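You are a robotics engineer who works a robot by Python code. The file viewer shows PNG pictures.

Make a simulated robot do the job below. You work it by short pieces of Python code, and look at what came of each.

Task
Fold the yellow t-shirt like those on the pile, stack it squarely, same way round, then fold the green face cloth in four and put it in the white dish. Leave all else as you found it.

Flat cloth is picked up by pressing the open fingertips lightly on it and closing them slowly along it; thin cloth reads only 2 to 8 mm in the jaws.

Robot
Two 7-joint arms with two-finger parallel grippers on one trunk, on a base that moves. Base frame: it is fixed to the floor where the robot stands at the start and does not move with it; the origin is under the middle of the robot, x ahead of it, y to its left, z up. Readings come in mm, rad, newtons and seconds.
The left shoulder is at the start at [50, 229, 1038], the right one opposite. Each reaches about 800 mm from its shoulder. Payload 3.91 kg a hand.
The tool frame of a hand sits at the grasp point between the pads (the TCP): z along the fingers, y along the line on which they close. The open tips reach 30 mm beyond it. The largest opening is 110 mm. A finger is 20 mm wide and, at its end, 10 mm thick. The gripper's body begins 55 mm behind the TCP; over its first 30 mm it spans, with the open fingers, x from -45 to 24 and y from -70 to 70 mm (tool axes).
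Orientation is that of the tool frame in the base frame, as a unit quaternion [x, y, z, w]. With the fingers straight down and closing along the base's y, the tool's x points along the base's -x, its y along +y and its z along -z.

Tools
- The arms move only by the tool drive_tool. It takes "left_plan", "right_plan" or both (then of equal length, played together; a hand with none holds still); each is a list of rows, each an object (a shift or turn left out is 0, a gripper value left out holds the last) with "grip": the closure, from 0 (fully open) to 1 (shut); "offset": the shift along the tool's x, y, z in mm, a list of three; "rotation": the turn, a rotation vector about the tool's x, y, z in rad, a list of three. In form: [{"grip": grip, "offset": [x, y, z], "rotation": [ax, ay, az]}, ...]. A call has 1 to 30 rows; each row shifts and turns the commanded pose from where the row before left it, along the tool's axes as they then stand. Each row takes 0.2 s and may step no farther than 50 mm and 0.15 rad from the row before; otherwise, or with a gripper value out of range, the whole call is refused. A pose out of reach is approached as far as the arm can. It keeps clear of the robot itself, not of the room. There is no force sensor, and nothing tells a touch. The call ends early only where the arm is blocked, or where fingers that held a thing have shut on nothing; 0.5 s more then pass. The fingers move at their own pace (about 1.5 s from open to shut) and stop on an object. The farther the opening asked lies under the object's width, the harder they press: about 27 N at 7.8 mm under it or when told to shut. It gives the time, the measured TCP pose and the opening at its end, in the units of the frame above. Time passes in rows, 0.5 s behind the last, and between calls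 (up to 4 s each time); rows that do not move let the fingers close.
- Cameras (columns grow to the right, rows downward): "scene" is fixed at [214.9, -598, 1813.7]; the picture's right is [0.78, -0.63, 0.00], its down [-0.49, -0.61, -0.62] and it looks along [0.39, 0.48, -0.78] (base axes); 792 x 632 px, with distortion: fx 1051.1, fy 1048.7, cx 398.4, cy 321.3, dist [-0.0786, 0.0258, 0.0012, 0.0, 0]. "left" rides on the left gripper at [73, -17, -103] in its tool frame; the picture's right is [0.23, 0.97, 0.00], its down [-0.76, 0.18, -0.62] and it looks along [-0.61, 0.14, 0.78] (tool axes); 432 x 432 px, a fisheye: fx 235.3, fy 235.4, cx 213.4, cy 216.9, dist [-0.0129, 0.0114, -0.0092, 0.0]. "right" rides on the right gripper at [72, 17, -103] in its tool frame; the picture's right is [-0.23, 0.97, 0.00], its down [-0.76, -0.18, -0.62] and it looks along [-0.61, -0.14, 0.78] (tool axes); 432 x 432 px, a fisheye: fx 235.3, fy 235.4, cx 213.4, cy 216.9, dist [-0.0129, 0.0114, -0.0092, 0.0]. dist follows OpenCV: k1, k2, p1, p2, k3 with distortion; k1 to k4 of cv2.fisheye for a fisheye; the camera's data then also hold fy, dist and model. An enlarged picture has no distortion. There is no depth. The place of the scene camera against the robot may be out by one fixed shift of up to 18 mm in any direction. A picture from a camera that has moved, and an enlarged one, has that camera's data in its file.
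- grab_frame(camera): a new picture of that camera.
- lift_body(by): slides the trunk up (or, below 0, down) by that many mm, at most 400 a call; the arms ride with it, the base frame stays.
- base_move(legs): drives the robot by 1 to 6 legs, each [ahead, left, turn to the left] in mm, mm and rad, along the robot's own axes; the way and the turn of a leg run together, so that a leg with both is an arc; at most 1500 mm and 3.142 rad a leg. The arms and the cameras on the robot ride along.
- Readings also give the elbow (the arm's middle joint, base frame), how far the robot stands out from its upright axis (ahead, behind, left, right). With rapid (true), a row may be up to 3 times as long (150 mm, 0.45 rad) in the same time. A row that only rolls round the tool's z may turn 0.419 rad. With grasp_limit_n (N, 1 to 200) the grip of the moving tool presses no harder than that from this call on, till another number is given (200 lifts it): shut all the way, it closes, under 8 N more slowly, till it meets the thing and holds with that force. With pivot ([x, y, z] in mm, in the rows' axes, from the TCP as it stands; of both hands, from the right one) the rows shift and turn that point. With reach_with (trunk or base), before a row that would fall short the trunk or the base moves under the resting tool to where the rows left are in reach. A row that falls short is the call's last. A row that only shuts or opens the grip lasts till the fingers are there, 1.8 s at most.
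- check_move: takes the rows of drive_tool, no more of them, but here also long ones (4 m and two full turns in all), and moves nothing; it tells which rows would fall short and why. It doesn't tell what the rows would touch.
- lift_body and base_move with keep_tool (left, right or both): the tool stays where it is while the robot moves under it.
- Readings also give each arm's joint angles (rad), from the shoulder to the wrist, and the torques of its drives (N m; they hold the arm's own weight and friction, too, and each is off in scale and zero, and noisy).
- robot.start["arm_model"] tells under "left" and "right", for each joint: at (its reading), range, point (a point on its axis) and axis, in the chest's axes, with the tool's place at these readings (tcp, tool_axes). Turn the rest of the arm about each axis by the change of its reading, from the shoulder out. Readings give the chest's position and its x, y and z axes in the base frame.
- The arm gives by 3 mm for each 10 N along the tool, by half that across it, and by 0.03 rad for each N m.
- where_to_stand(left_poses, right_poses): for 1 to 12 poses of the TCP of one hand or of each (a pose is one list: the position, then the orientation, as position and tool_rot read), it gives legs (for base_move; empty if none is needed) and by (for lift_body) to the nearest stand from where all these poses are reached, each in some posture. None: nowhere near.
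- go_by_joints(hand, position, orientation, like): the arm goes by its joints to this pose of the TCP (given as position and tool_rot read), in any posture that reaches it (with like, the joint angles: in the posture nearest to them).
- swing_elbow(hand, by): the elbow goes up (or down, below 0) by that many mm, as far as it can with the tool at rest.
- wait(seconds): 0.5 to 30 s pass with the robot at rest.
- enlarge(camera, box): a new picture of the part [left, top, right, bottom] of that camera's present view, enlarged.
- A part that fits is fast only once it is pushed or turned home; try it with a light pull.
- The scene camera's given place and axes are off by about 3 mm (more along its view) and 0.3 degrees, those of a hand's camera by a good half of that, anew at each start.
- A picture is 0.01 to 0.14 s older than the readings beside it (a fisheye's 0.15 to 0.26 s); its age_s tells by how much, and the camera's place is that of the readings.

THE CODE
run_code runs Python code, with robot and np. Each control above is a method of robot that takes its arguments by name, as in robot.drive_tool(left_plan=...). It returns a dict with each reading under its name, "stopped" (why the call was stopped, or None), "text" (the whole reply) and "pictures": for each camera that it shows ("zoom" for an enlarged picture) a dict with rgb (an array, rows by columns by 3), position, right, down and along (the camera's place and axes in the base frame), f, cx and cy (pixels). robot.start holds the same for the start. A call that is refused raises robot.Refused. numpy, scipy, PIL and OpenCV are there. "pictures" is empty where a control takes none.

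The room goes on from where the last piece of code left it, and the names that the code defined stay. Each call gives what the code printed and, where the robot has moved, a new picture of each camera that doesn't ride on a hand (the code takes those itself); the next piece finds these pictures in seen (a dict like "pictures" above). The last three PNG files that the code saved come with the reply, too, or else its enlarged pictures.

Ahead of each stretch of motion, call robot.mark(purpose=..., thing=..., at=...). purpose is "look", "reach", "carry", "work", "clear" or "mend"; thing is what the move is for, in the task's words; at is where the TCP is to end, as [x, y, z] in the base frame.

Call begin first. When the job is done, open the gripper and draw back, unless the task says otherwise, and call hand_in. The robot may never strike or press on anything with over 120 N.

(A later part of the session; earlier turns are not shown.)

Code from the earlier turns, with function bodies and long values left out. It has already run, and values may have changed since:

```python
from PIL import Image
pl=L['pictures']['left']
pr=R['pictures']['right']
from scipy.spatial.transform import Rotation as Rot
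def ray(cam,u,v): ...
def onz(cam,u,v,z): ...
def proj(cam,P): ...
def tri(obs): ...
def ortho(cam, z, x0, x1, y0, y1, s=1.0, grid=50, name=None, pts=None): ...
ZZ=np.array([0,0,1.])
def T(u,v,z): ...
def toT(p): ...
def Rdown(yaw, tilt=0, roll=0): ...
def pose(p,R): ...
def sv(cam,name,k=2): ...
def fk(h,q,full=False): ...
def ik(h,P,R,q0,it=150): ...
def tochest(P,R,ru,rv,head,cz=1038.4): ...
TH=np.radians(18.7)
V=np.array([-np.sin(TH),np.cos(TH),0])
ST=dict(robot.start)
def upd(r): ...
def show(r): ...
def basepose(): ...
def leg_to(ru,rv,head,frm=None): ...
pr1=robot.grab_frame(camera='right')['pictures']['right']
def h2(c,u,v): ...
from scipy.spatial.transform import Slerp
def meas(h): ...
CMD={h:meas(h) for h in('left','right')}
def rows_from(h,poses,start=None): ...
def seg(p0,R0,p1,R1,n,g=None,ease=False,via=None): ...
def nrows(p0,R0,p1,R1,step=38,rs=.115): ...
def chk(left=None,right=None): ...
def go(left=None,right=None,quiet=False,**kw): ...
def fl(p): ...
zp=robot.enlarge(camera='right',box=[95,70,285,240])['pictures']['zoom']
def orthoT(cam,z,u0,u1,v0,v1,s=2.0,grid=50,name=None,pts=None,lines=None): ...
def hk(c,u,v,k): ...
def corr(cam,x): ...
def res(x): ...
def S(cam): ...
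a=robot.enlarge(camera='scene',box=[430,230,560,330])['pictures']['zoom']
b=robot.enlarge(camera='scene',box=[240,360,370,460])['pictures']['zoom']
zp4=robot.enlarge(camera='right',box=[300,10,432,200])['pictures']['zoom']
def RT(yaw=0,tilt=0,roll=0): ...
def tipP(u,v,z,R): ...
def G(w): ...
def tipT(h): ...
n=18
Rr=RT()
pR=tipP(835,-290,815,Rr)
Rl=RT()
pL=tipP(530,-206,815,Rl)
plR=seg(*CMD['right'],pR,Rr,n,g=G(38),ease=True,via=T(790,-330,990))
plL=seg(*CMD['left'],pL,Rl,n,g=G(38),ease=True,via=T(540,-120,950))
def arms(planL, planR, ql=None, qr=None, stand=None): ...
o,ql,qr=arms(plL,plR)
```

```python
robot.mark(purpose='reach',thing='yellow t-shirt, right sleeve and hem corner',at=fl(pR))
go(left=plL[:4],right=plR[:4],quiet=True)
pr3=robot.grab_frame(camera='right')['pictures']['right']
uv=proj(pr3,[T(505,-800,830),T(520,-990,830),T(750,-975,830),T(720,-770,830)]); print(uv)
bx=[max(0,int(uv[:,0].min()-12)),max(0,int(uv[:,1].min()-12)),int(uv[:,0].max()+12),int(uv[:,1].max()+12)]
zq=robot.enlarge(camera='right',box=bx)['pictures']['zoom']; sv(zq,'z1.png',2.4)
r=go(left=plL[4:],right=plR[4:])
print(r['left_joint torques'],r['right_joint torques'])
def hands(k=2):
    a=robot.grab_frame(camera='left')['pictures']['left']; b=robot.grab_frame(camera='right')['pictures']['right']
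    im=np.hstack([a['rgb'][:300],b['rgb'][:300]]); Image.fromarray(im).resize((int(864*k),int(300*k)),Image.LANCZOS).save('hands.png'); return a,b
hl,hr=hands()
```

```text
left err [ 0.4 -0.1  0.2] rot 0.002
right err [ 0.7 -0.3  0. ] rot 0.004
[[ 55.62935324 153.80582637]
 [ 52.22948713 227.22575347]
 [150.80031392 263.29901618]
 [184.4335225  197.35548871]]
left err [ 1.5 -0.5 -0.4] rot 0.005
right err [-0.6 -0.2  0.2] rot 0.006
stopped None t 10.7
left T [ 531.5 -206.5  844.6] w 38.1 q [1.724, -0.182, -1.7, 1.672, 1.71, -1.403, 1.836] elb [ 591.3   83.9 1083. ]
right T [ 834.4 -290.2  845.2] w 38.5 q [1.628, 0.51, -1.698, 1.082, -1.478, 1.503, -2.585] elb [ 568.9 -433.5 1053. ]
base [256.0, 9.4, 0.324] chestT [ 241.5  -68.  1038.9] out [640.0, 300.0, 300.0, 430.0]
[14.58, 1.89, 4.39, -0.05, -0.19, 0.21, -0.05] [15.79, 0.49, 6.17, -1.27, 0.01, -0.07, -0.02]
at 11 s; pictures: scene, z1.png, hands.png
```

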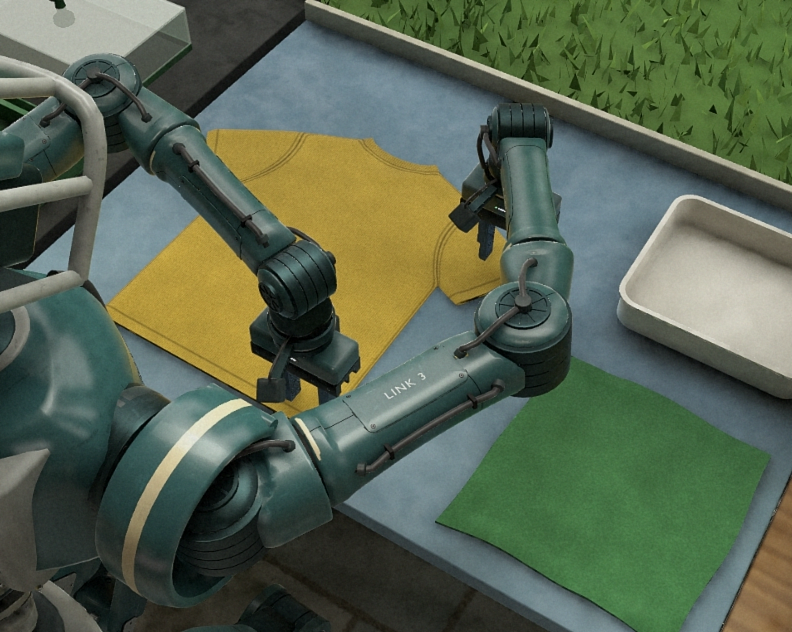

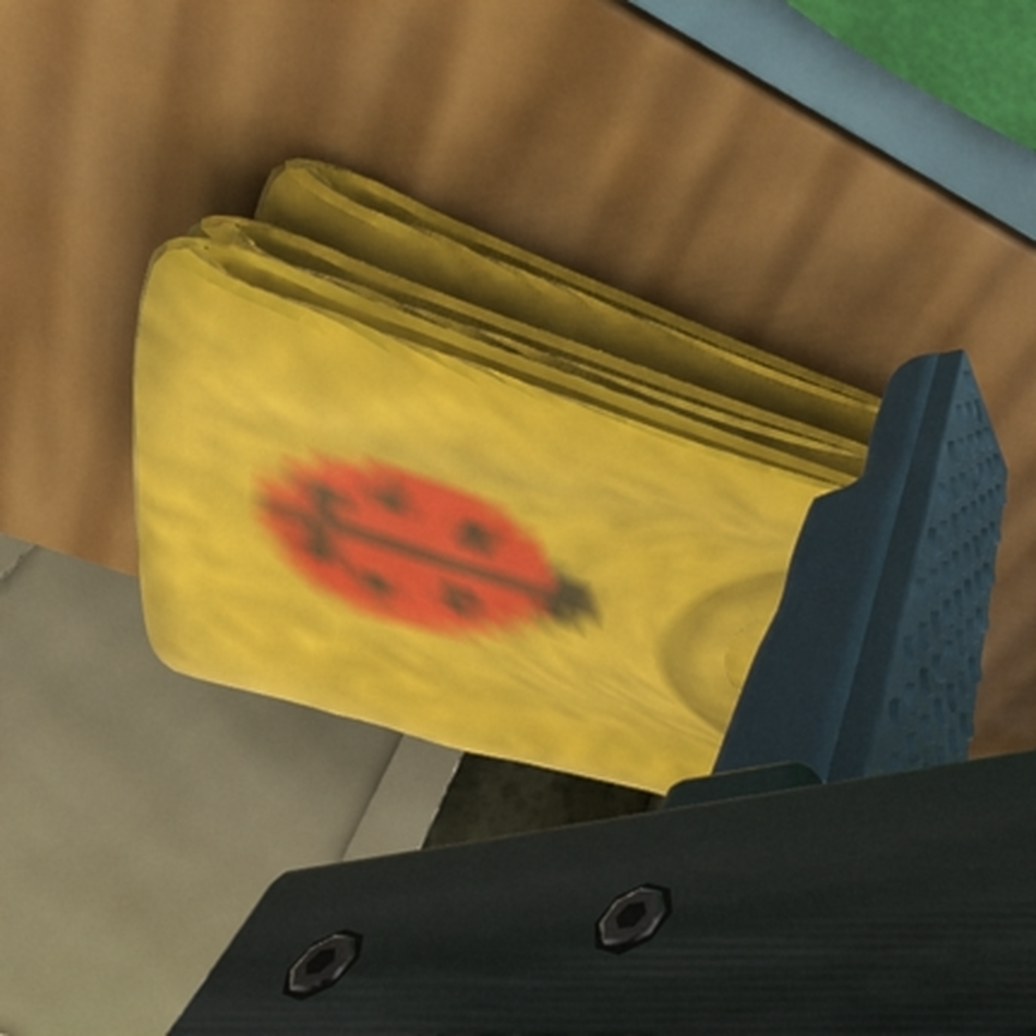

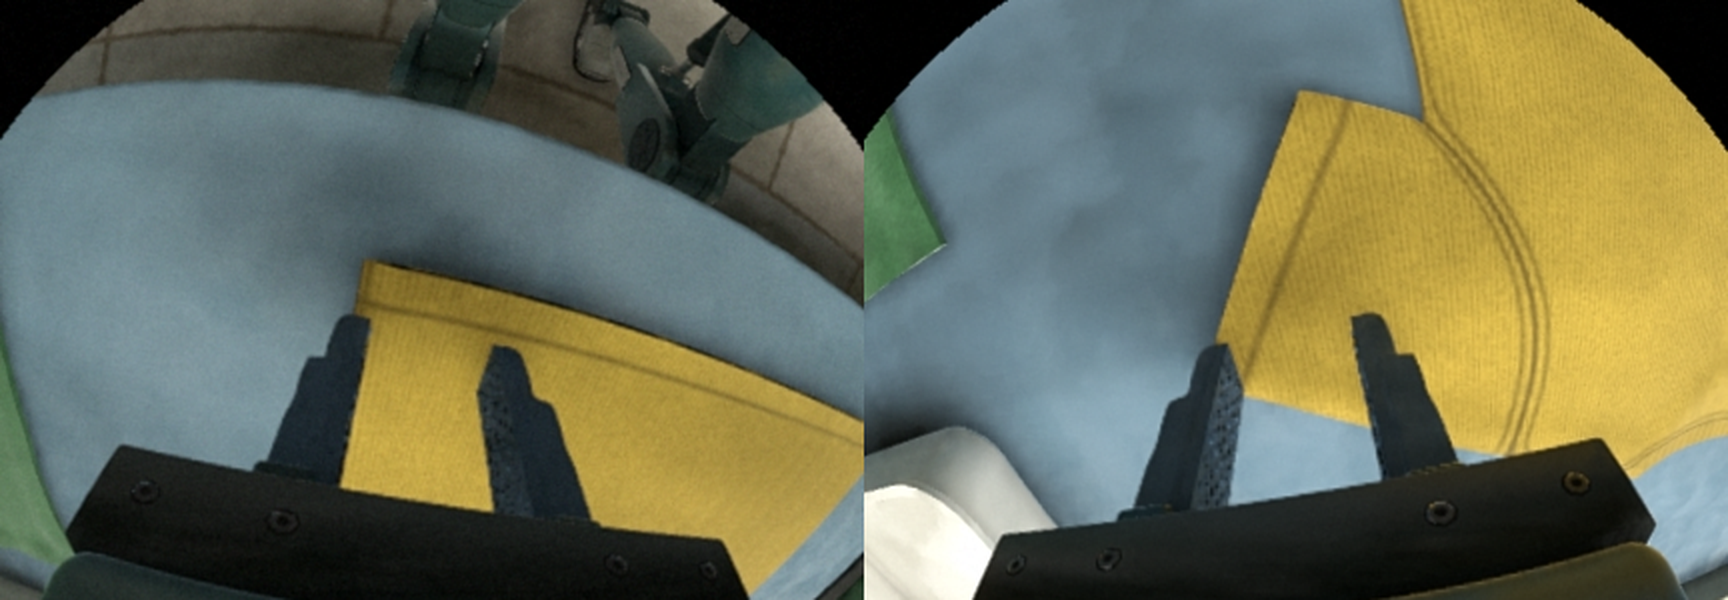

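```python
for nm,a,b in [('spot1',(477,602),(477,535)),('spot2',(452,686),(461,599)),('spot3',(401,570),(391,498)),('spot4',(376,676),(373,582)),('head',(558,671),(570,600)),('botcorner',(286,226),(297,159))]:
    p,e=tri([hk(zp,*a,2.4),hk(zq,*b,2.4)]); print(nm,toT(p),e)
def hL(u,v,c=None): return h2(c or hl,u,v)
def hR(u,v,c=None): return h2(c or hr,u-864,v)
for nm,obs in [('hemR',[hL(365,260),h2(pl,27,260)]),('hemR2',[hL(365,260),h2(pr,547,341)]),('slvRlow',[hR(1298,91),h2(pr1,332,332)]),('pitR',[hR(1424,120),h2(pr1,389,340)]),('gfl',[hR(946,244),h2(pr1,177,381)])]:
    p,e=tri(obs); print(nm,toT(p),e)
print(toT(onz(*hL(365,260),798)),toT(onz(*hR(1298,91),798)))
# finger tips as seen, against the told pose
for h,c,off in(('left',hl,0),('right',hr,864)):
    p,R=meas(h); w=ST[h+'_width']
    print(h,[(proj(c,p+R@np.array([x,s*w/2,30]))[0]*2+[off,0]).round().tolist() for s in(-1,1) for x in(10,-10)])
orthoT(hl,798,480,600,-270,-150,s=5,grid=10,name='o1.png'); orthoT(hr,798,740,900,-350,-200,s=4,grid=10,name='o2.png');
```

```text
spot1 [ 598.6 -850.4  852.7] [0.8, 0.8]
spot2 [ 601.1 -884.8  850.1] [0.7, 0.7]
spot3 [ 575.1 -849.6  852.1] [0.5, 0.5]
spot4 [ 577.6 -889.2  852. ] [0.4, 0.4]
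head [ 629.3 -863.5  852.9] [0.5, 0.5]
botcorner [ 521.7 -793.   802. ] [0.8, 0.8]
hemR [ 510.  -232.7  792.9] [1.3, 1.3]
hemR2 [ 510.1 -231.3  796. ] [1.5, 1.5]
slvRlow [ 753.2 -269.1  801.5] [1.2, 1.2]
pitR [ 768.8 -233.3  800.5] [1.7, 1.7]
gfl [ 757.2 -404.6  802.1] [0.0, 0.0]
[ 509.7 -232.7  798. ] [ 752.3 -269.9  798. ]
left [[375.0, 315.0], [365.0, 369.0], [493.0, 340.0], [476.0, 390.0]]
right [[1228.0, 345.0], [1245.0, 395.0], [1347.0, 321.0], [1356.0, 374.0]]
at 11 s; pictures: o1.png, o2.png
```

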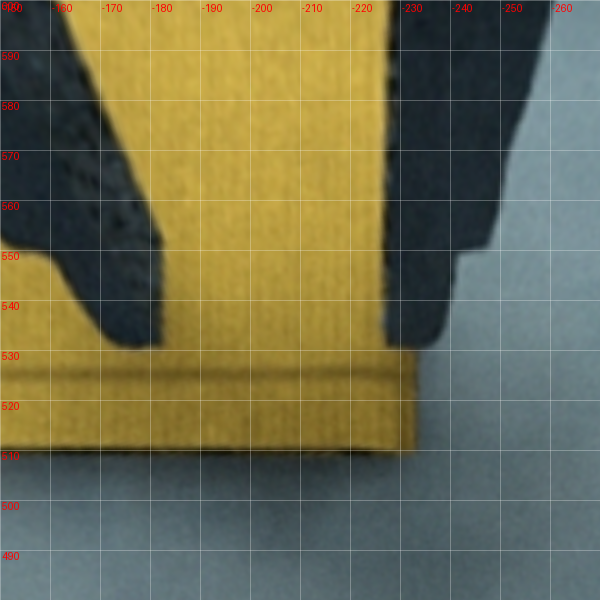

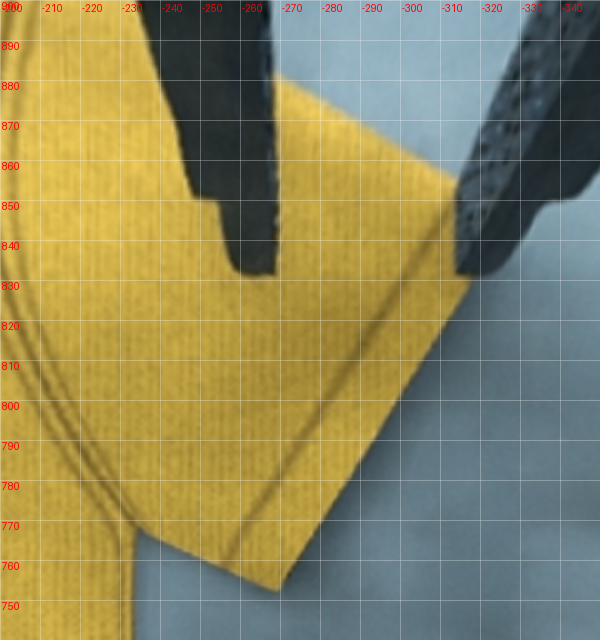

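```python
a=orthoT(zp,848,490,760,-1000,-740,s=3,grid=20,name='o1.png'); b=orthoT(zq,848,490,760,-1000,-740,s=3,grid=20,name='o2.png')
Image.fromarray(np.hstack([np.array(Image.open('o1.png')),np.array(Image.open('o2.png'))])).save('o3.png')
import os; os.remove('o1.png'); os.remove('o2.png')
print(toT(zp['position']),toT(zq['position']))
```

```text
[ 568.2 -681.9 1121.1] [ 617.4 -552.2 1106.3]
at 11 s; pictures: o3.png
```

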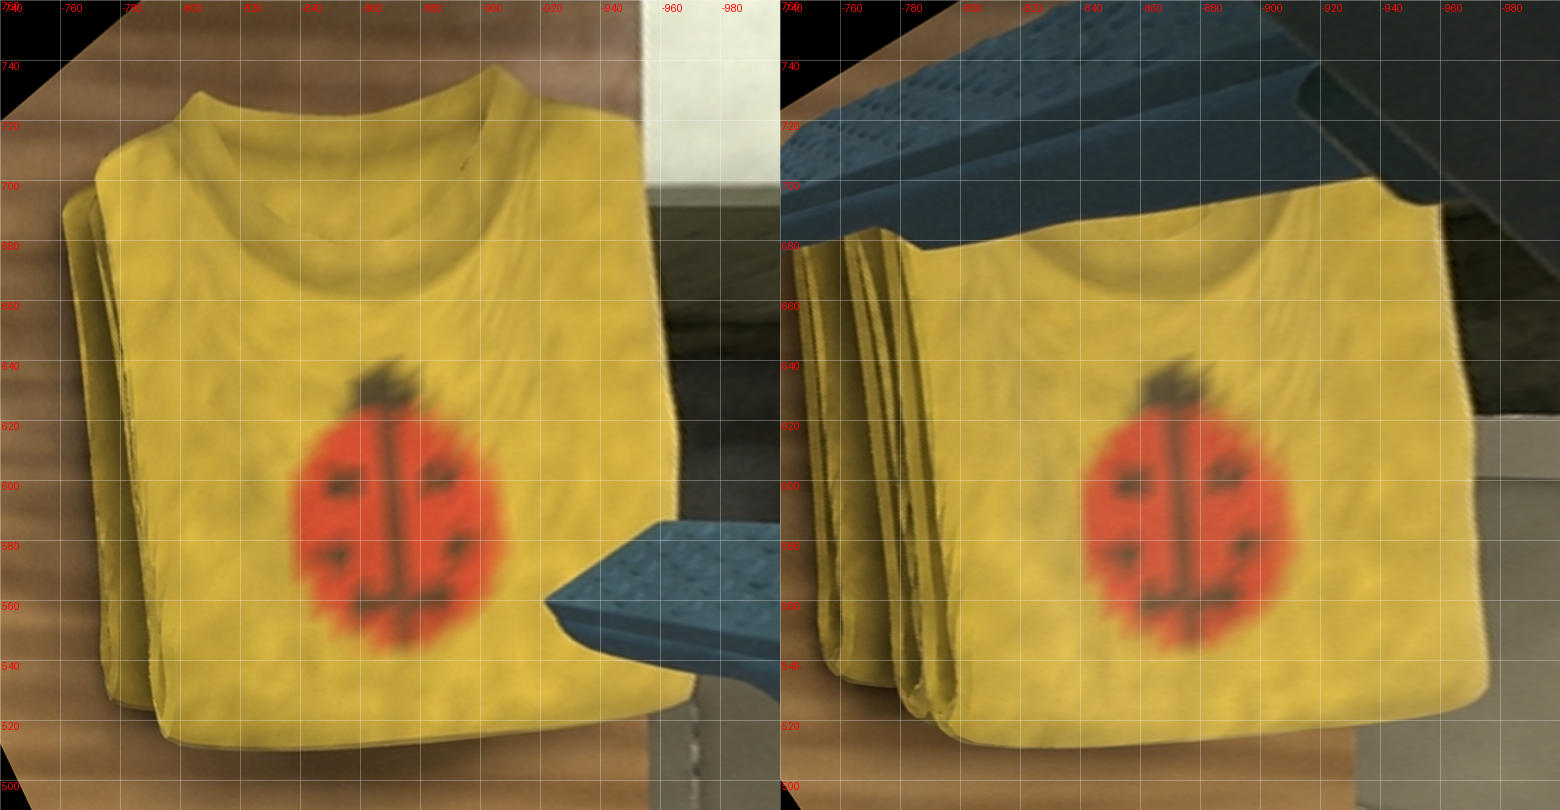

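```python
def jz(h):
    P,A,pt,ax=fk(h,ST[h+'_joint angles'],True); return np.cross(ax,P+30*A[:,2]-pt)[:,2]/1000.
TQ={}
def base_tq():
    for h in('left','right'): TQ[h]=np.array(ST[h+'_joint torques'])
def force():
    o={}
    for h in('left','right'):
        d=np.array(ST[h+'_joint torques'])-TQ[h]; j=jz(h); o[h]=round(float(-(j@d)/(j@j)),1)
    print('push N',o,'tips',tipT('left'),tipT('right'),'w',ST['left_width'],ST['right_width']); return o
def line(h,dT,n,g=None):
    p,R=CMD[h]; return seg(p,R,p+T(*dT),R,n,g=g)
base_tq(); print(jz('left').round(2),jz('right').round(2))
go(left=line('left',(0,0,-18),3),right=line('right',(0,0,-17),3),quiet=True); force()
print(ST['left_joint torques'],ST['right_joint torques'])
hl,hr=hands()
```

```text
[ 0.24  0.06  0.31 -0.04  0.   -0.   -0.  ] [ 0.54  0.    0.27 -0.03  0.   -0.    0.  ]
left err [ 1.2 -0.3  2.9] rot 0.002
right err [-0.1 -0.4  2.2] rot 0.006
push N {'left': 8.2, 'right': 2.3} tips [ 531.2 -206.2  799.9] [ 835.  -290.3  800.2] w 38.1 38.5
[11.63, 0.21, 2.7, -0.39, -0.19, 0.32, -0.17] [14.76, 0.01, 5.18, -0.8, 0.15, -0.02, 0.06]
at 12 s; pictures: scene, hands.png
```

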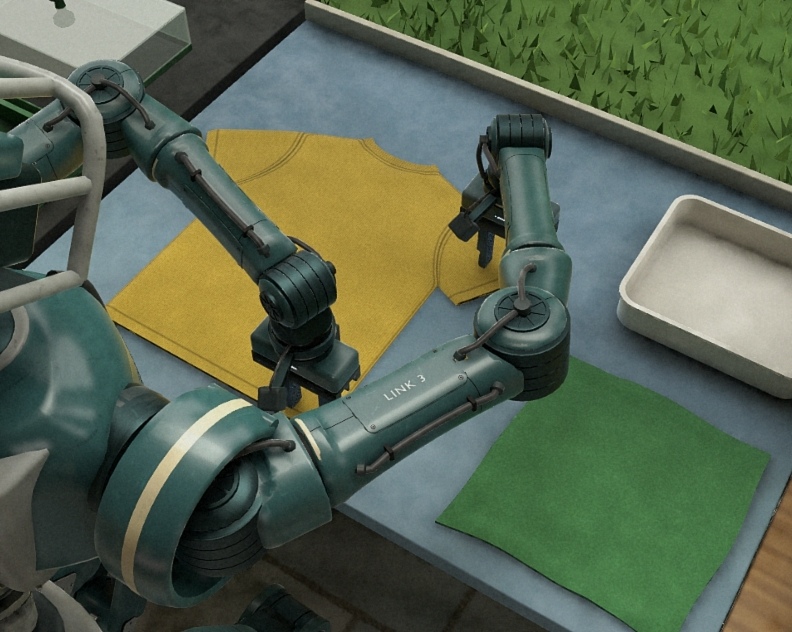

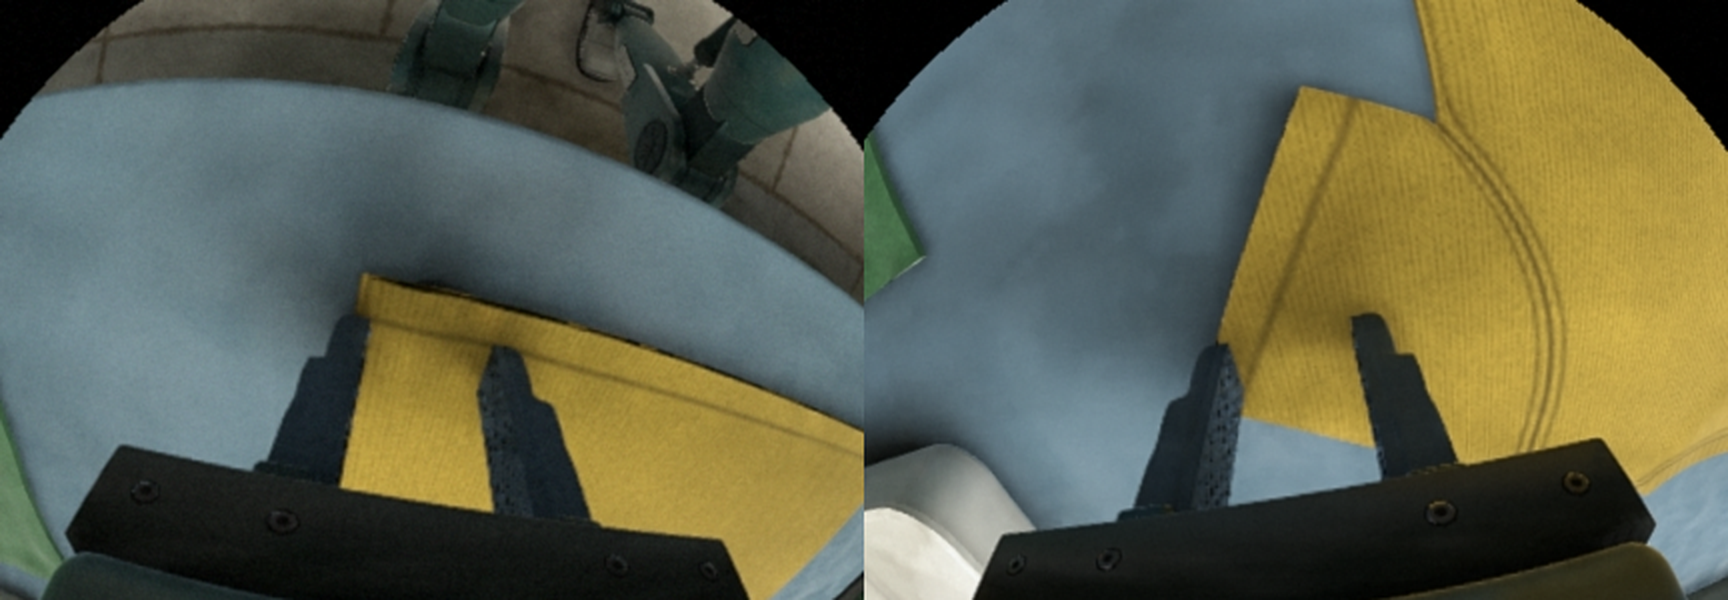

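```python
go(left=line('left',(0,0,0),1),right=line('right',(0,0,-1.5),1),quiet=True); force()
print(ST['left_joint torques'],ST['right_joint torques'])
```

```text
left err [ 1.3 -0.3  2.9] rot 0.004
right err [ 0.1 -0.5  3.4] rot 0.006
push N {'left': 6.6, 'right': 5.2} tips [ 531.3 -206.2  799.9] [ 835.2 -290.4  799.9] w 38.1 38.5
[12.5, 0.29, 2.83, -0.53, -0.07, 0.33, -0.06] [12.89, 0.35, 4.97, -0.71, 0.08, -0.23, -0.04]
at 12 s; pictures: scene
```

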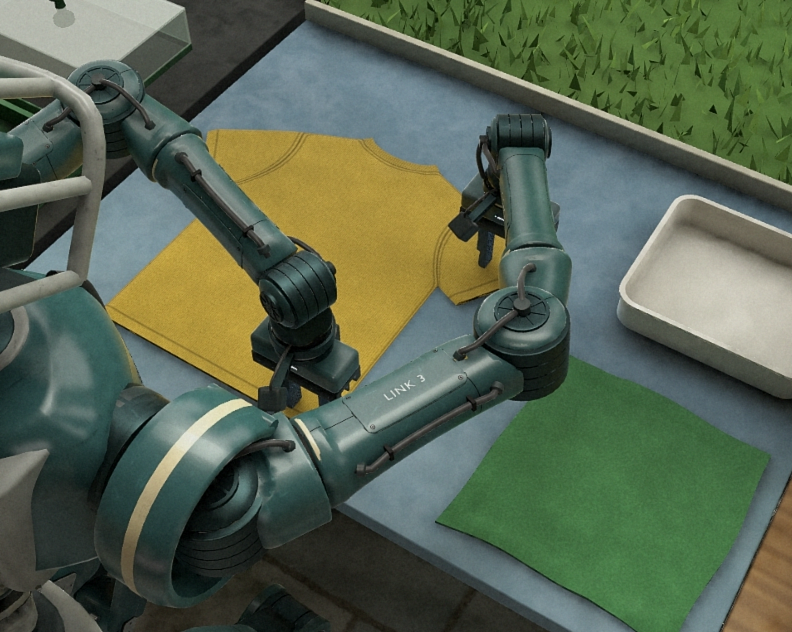

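```python
def pinch(h,w0,side,n=8,wend=6,frac=1.0,hold=2):
    # side: unit vector (base frame) toward the finger that stays put
    p,R=CMD[h]; out=[]
    for i in range(1,n+1):
        w=w0+(wend-w0)*i/n
        out.append((p+side*frac*(w0-w)/2,R,G(w)))
    out+= [(out[-1][0],R,1.0)]*hold
    return out
robot.mark(purpose='work',thing='yellow t-shirt, pinch right sleeve and hem corner',at=fl(CMD['right'][0]+V*16))
go(left=pinch('left',38,V),right=pinch('right',38,V),quiet=True); force()
def handzoom(box_l=(130,90,300,260),box_r=(130,90,300,260),name='hz.png',k=1.8):
    a=robot.enlarge(camera='left',box=list(box_l))['pictures']['zoom']; b=robot.enlarge(camera='right',box=list(box_r))['pictures']['zoom']
    im=np.hstack([a['rgb'],b['rgb']]); Image.fromarray(im).resize((int(864*k),int(432*k)),Image.LANCZOS).save(name); return a,b
hl,hr=hands(); handzoom();
```

```text
left err [ 1.  -1.8  3. ] rot 0.006
right err [ 0.1 -0.3  3.5] rot 0.002
push N {'left': 8.0, 'right': 3.9} tips [ 531.1 -191.8  800. ] [ 835.2 -274.3  800. ] w 6.3 3.7
at 19 s; pictures: scene, hands.png, hz.png
```

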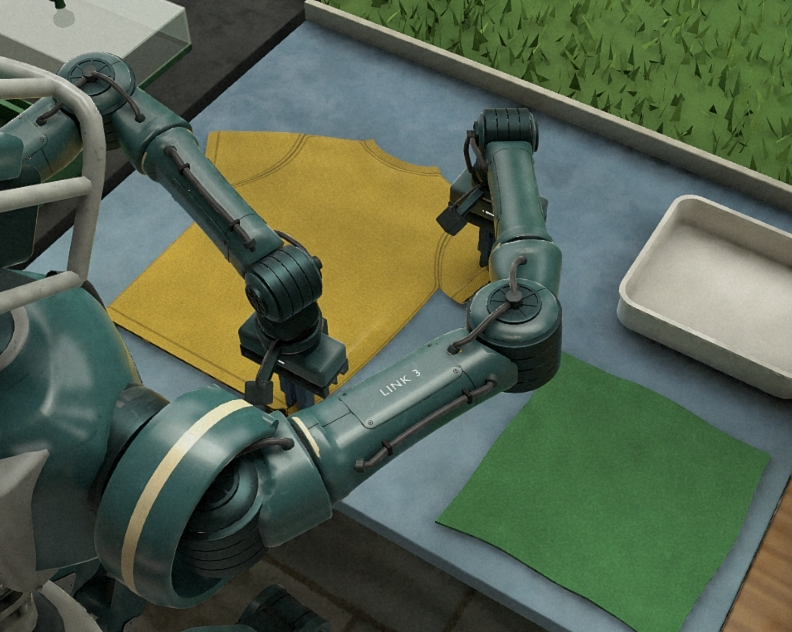

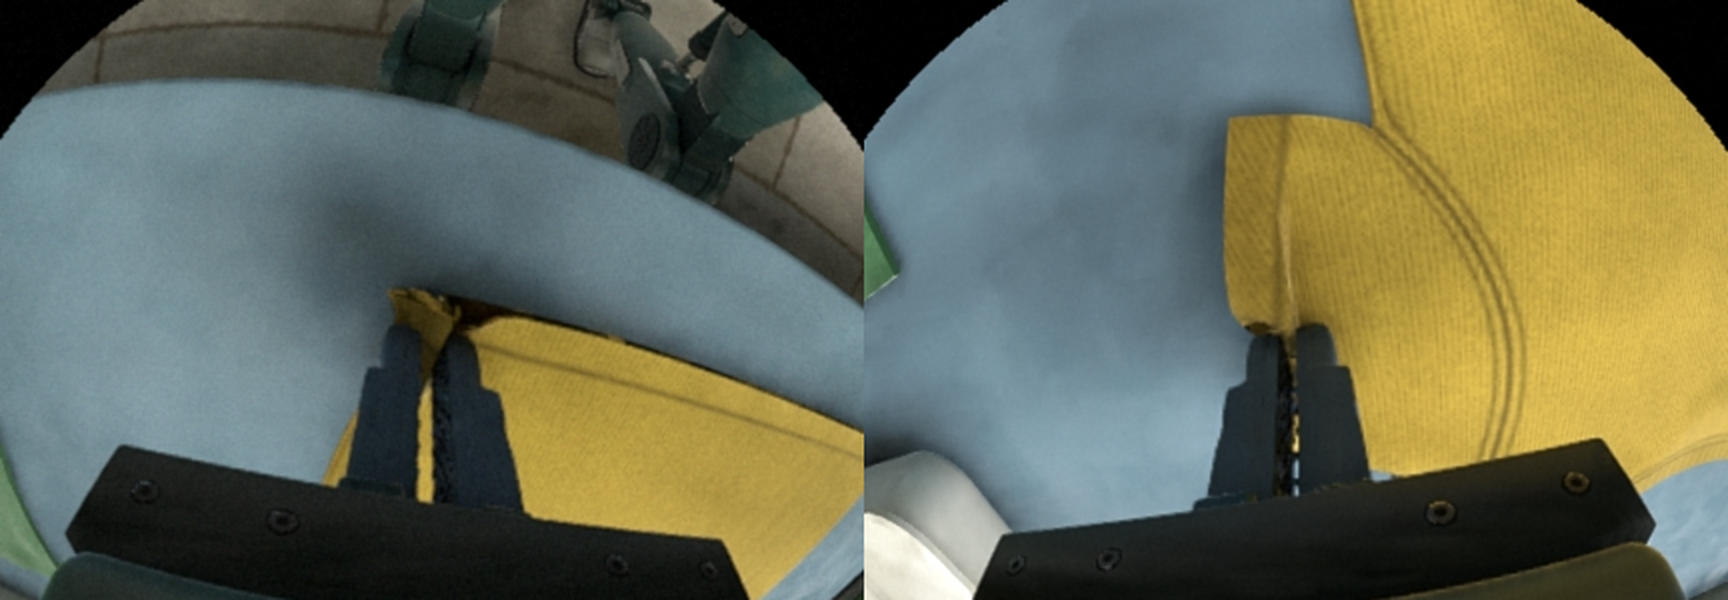

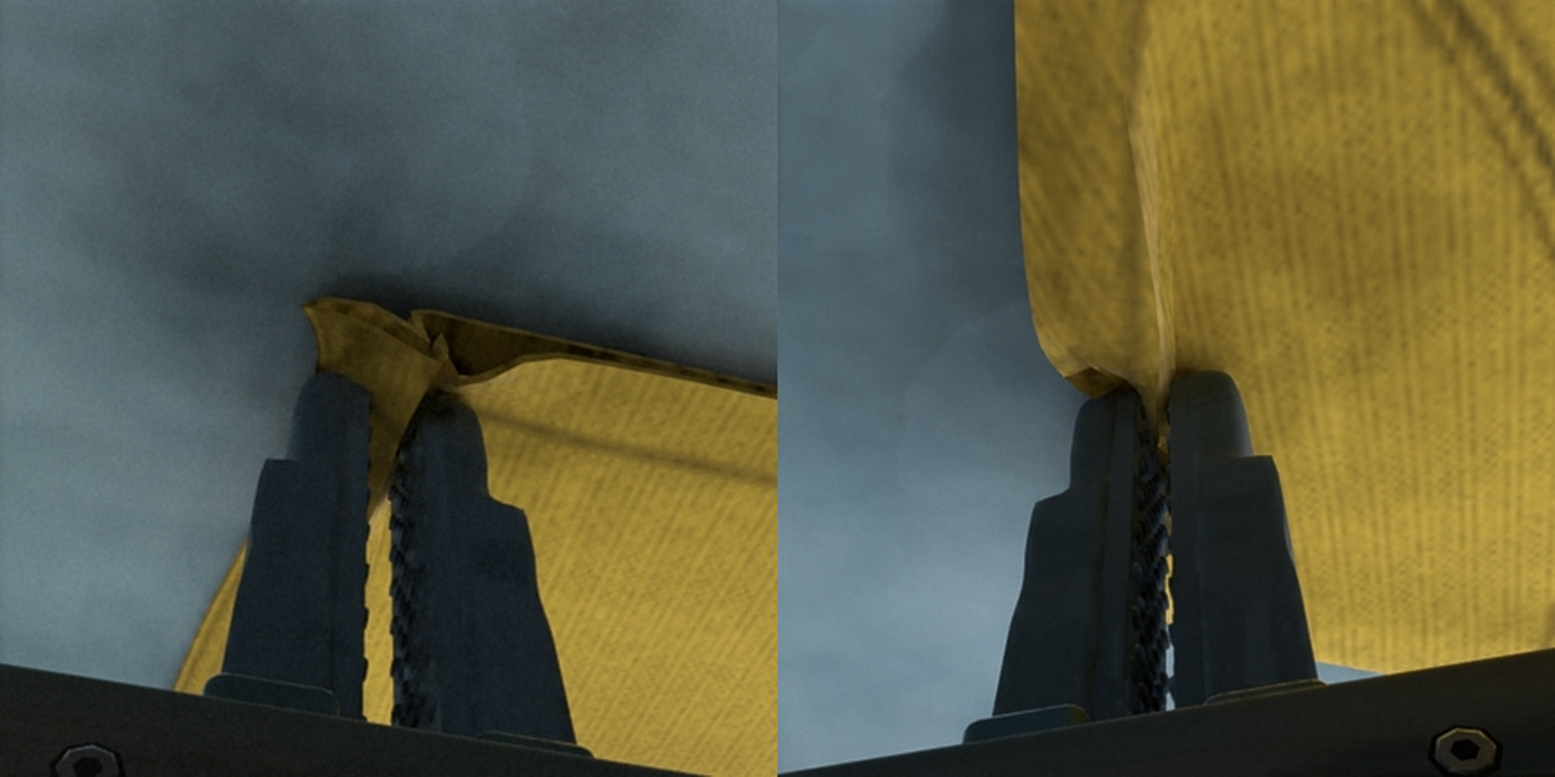

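```python
def arc(h,tip1,R1,H,n,p=1.0,rs=None):
    p0,R0=CMD[h]; t0=p0+30*R0[:,2]; t1=T(*tip1); sl=Slerp([0,1],Rot.from_matrix([R0,R1])); out=[]
    for i in range(1,n+1):
        s=i/n; a=np.pi*s
        f=0.6*(1-np.cos(a))/2+0.4*s
        t=t0+(t1-t0)*f+ZZ*H*max(np.sin(a),0)**p
        R=sl(f if rs is None else rs(s)).as_matrix(); out.append((t-30*R[:,2],R,None))
    return out
n=14
aL=arc('left',(530,-128,813),RT(0,0,-.6),26,n); aR=arc('right',(835,-46,813),RT(0,.35,-.45),98,n)
r=chk(left=aL,right=aR); assert 'every row' in r['text']
robot.mark(purpose='work',thing='yellow t-shirt, fold right side in',at=fl(aR[-1][0]))
go(left=aL,right=aR); 
hl,hr=hands()
```

```text
left_plan 14 max step 8.0 0.057
right_plan 14 max step 25.0 0.054
every row is in reach
left err [ 1.6 -0.2 -0.2] rot 0.007
right err [-0.1 -0.3  0.1] rot 0.005
stopped None t 22.3
left T [ 531.6 -111.3  837.6] w 3.3 q [1.522, 0.508, -1.698, 2.276, 1.283, -0.899, 1.848] elb [ 574.1  292.7 1022.9]
right T [825.6 -33.3 838.5] w 3.3 q [1.623, -0.33, -1.916, 0.665, -1.78, 1.585, -2.066] elb [ 578.4 -181.  1047. ]
base [256.0, 9.4, 0.324] chestT [ 241.9  -68.2 1039.1] out [610.0, 300.0, 420.0, 300.0]
at 22 s; pictures: scene, hands.png
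```

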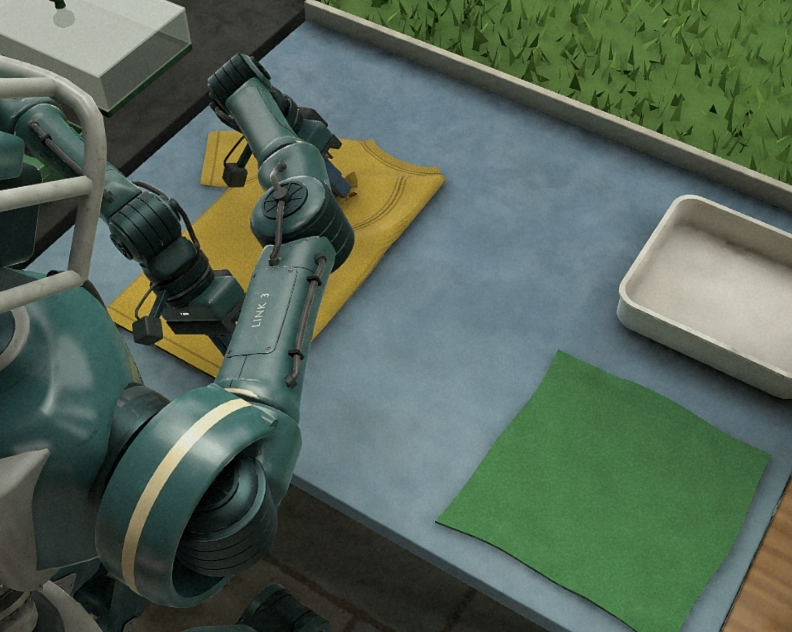

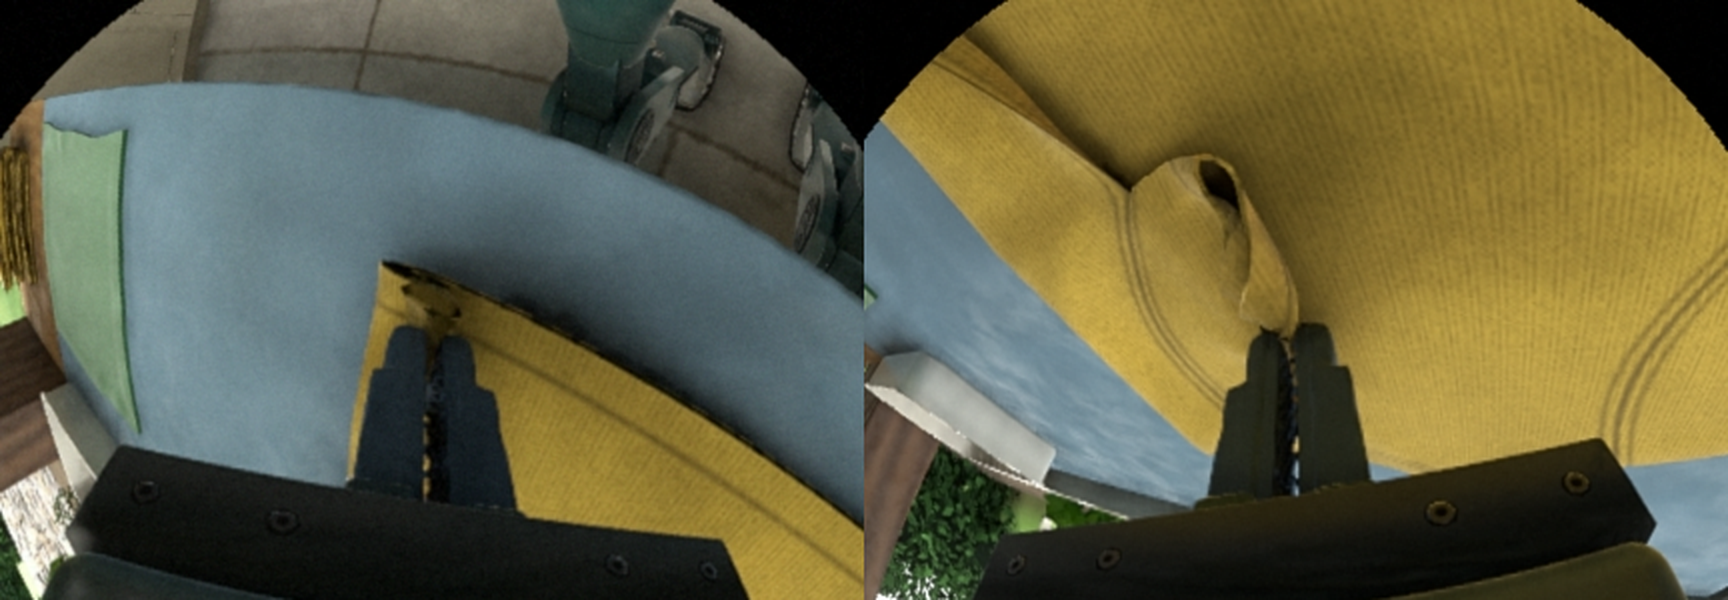

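```python
def scz(box): return S(robot.enlarge(camera='scene',box=list(box))['pictures']['zoom'])
a=scz((90,110,480,420))
def side(names,out):
    ims=[np.array(Image.open(n)) for n in names]; Hh=max(i.shape[0] for i in ims)
    Image.fromarray(np.hstack([np.pad(i,((0,Hh-i.shape[0]),(0,6),(0,0))) for i in ims])).save(out)
    for n in names: os.remove(n)
orthoT(a,802,490,970,-220,220,s=2,grid=20,name='o1.png')
orthoT(hl,804,490,690,-220,-60,s=4,grid=10,name='a.png'); orthoT(hr,804,690,950,-200,0,s=3.2,grid=10,name='b.png'); side(['a.png','b.png'],'o2.png')
handzoom();
```

```text
at 22 s; pictures: o1.png, o2.png, hz.png
```

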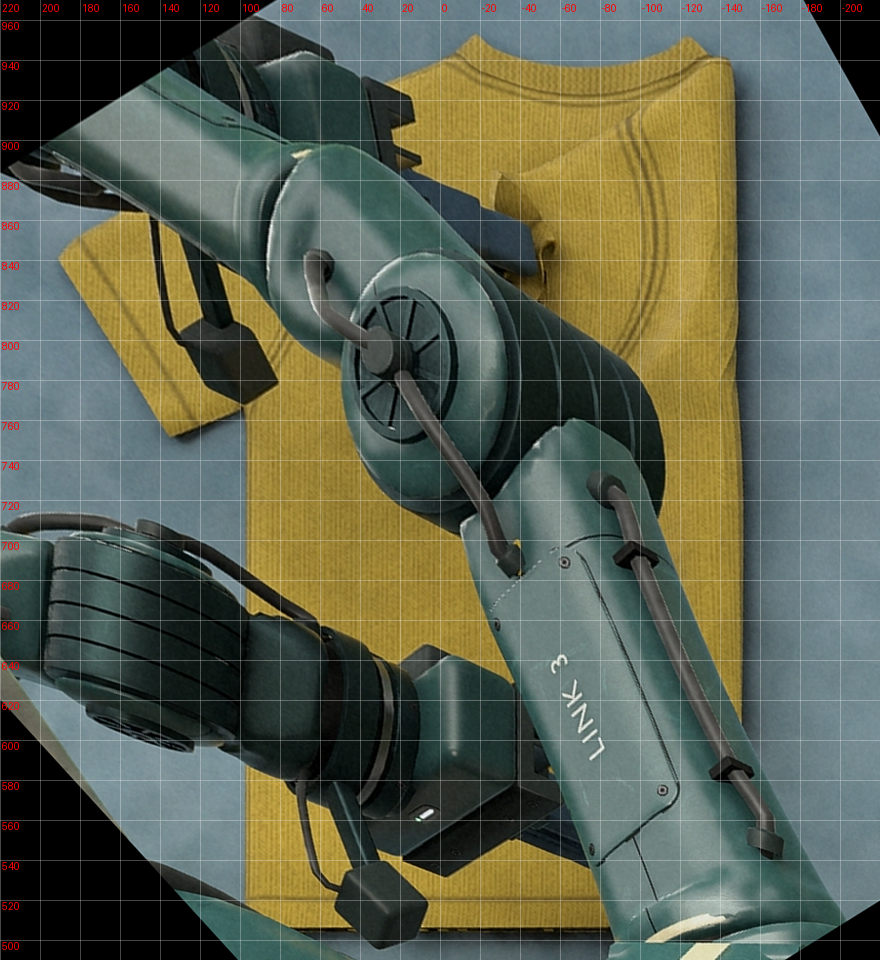

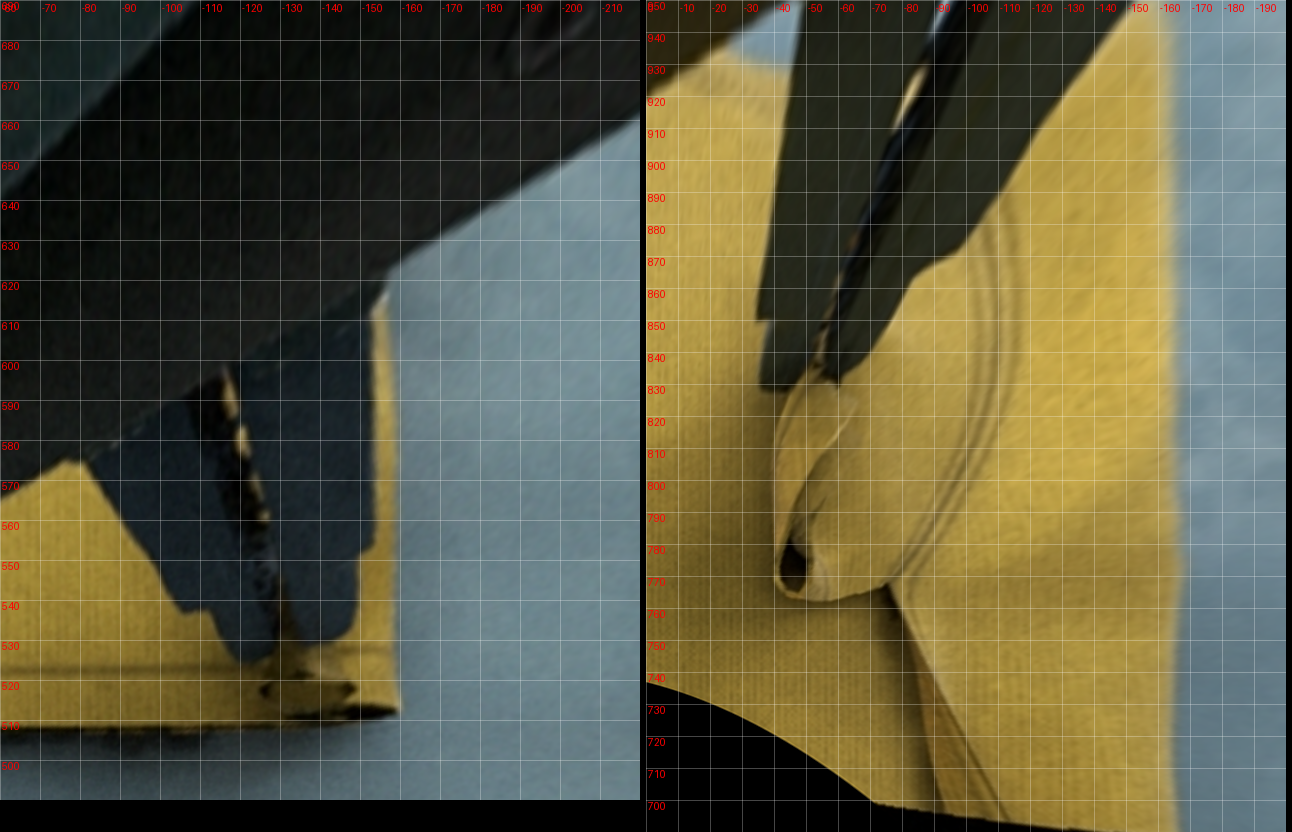

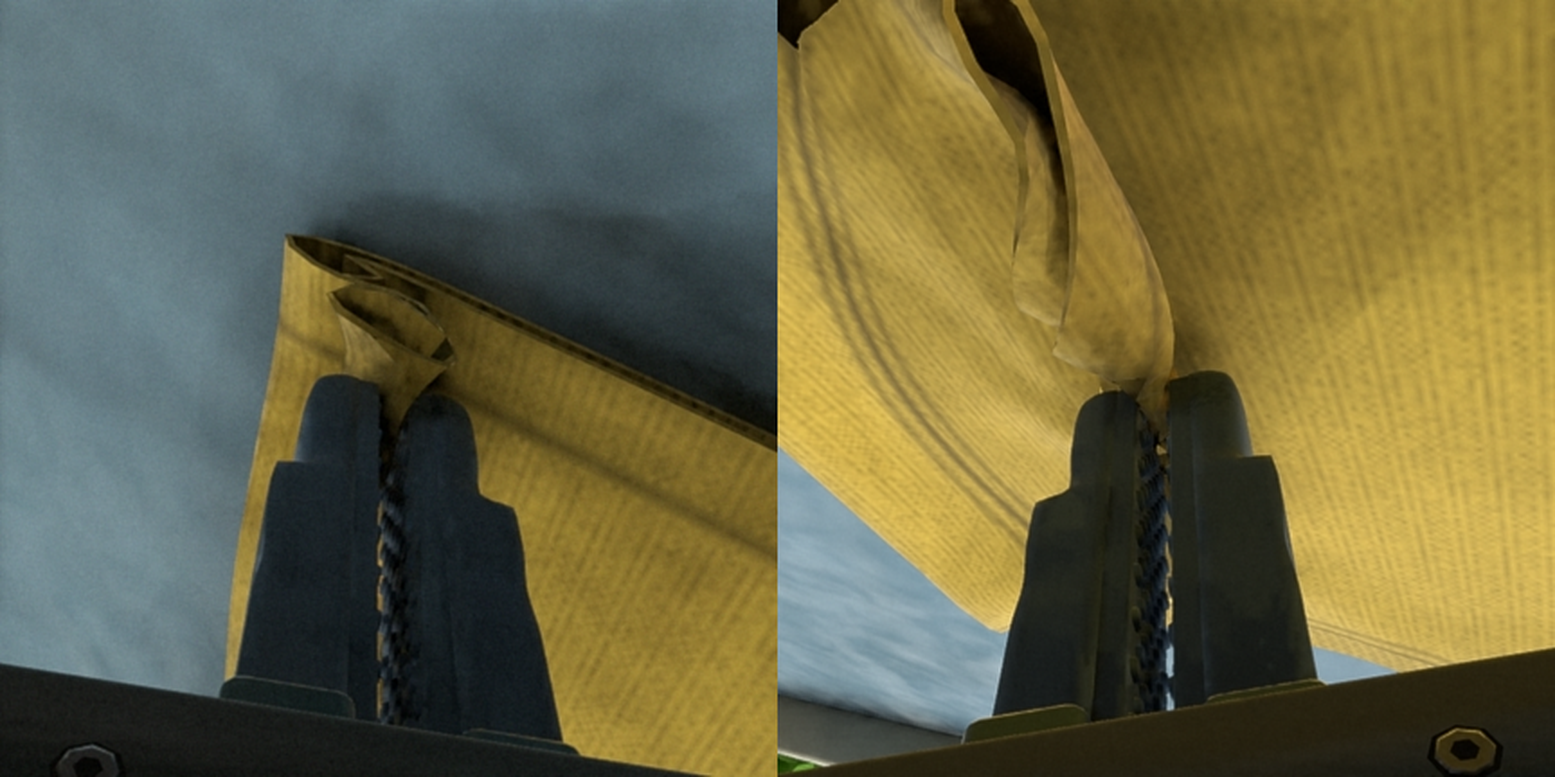

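```python
def tipcmd(h): p,R=CMD[h]; return toT(p+30*R[:,2])
def path(h,wps,start=None):
    # wps: list of (tip(u,v,z), R, width or None, rows)
    p0,R0=start or CMD[h]; t0=p0+30*R0[:,2]; out=[]
    for tip,R1,w,n in wps:
        t1=T(*tip); sl=Slerp([0,1],Rot.from_matrix([R0,R1]))
        for i in range(1,n+1):
            R=sl(i/n).as_matrix(); t=t0+(t1-t0)*i/n
            ww=w if not isinstance(w,tuple) else w[0]+(w[1]-w[0])*i/n
            out.append((t-30*R[:,2],R,None if w is None else G(ww)))
        t0,R0=t1,R1
    return out
oL=path('left',[((530,-124,813),RT(0,0,-.36),(4,14),2),((530,-113,809),RT(0,0,0),(14,34),3)])
oR=path('right',[((835,-42,814),RT(0,.33,-.27),(4,14),2),((835,-31,811),RT(0,.3,0),(14,34),3)])
r=chk(left=oL,right=oR); assert 'every row' in r['text']
robot.mark(purpose='work',thing='yellow t-shirt, smooth right flap',at=fl(oR[-1][0]))
go(left=oL,right=oR,quiet=True); force()
hl,hr=hands(); handzoom((110,70,320,280),(110,70,320,280));
```

```text
left_plan 5 max step 2.1 0.12
right_plan 5 max step 1.7 0.091
every row is in reach
left err [ 1.  -0.2 -0.4] rot 0.002
right err [ 0.2  0.9 -0.2] rot 0.004
push N {'left': 0.1, 'right': 1.1} tips [ 531.  -113.2  808.6] [835.2 -30.1 810.9] w 33.7 33.7
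at 25 s; pictures: scene, hands.png, hz.png
```

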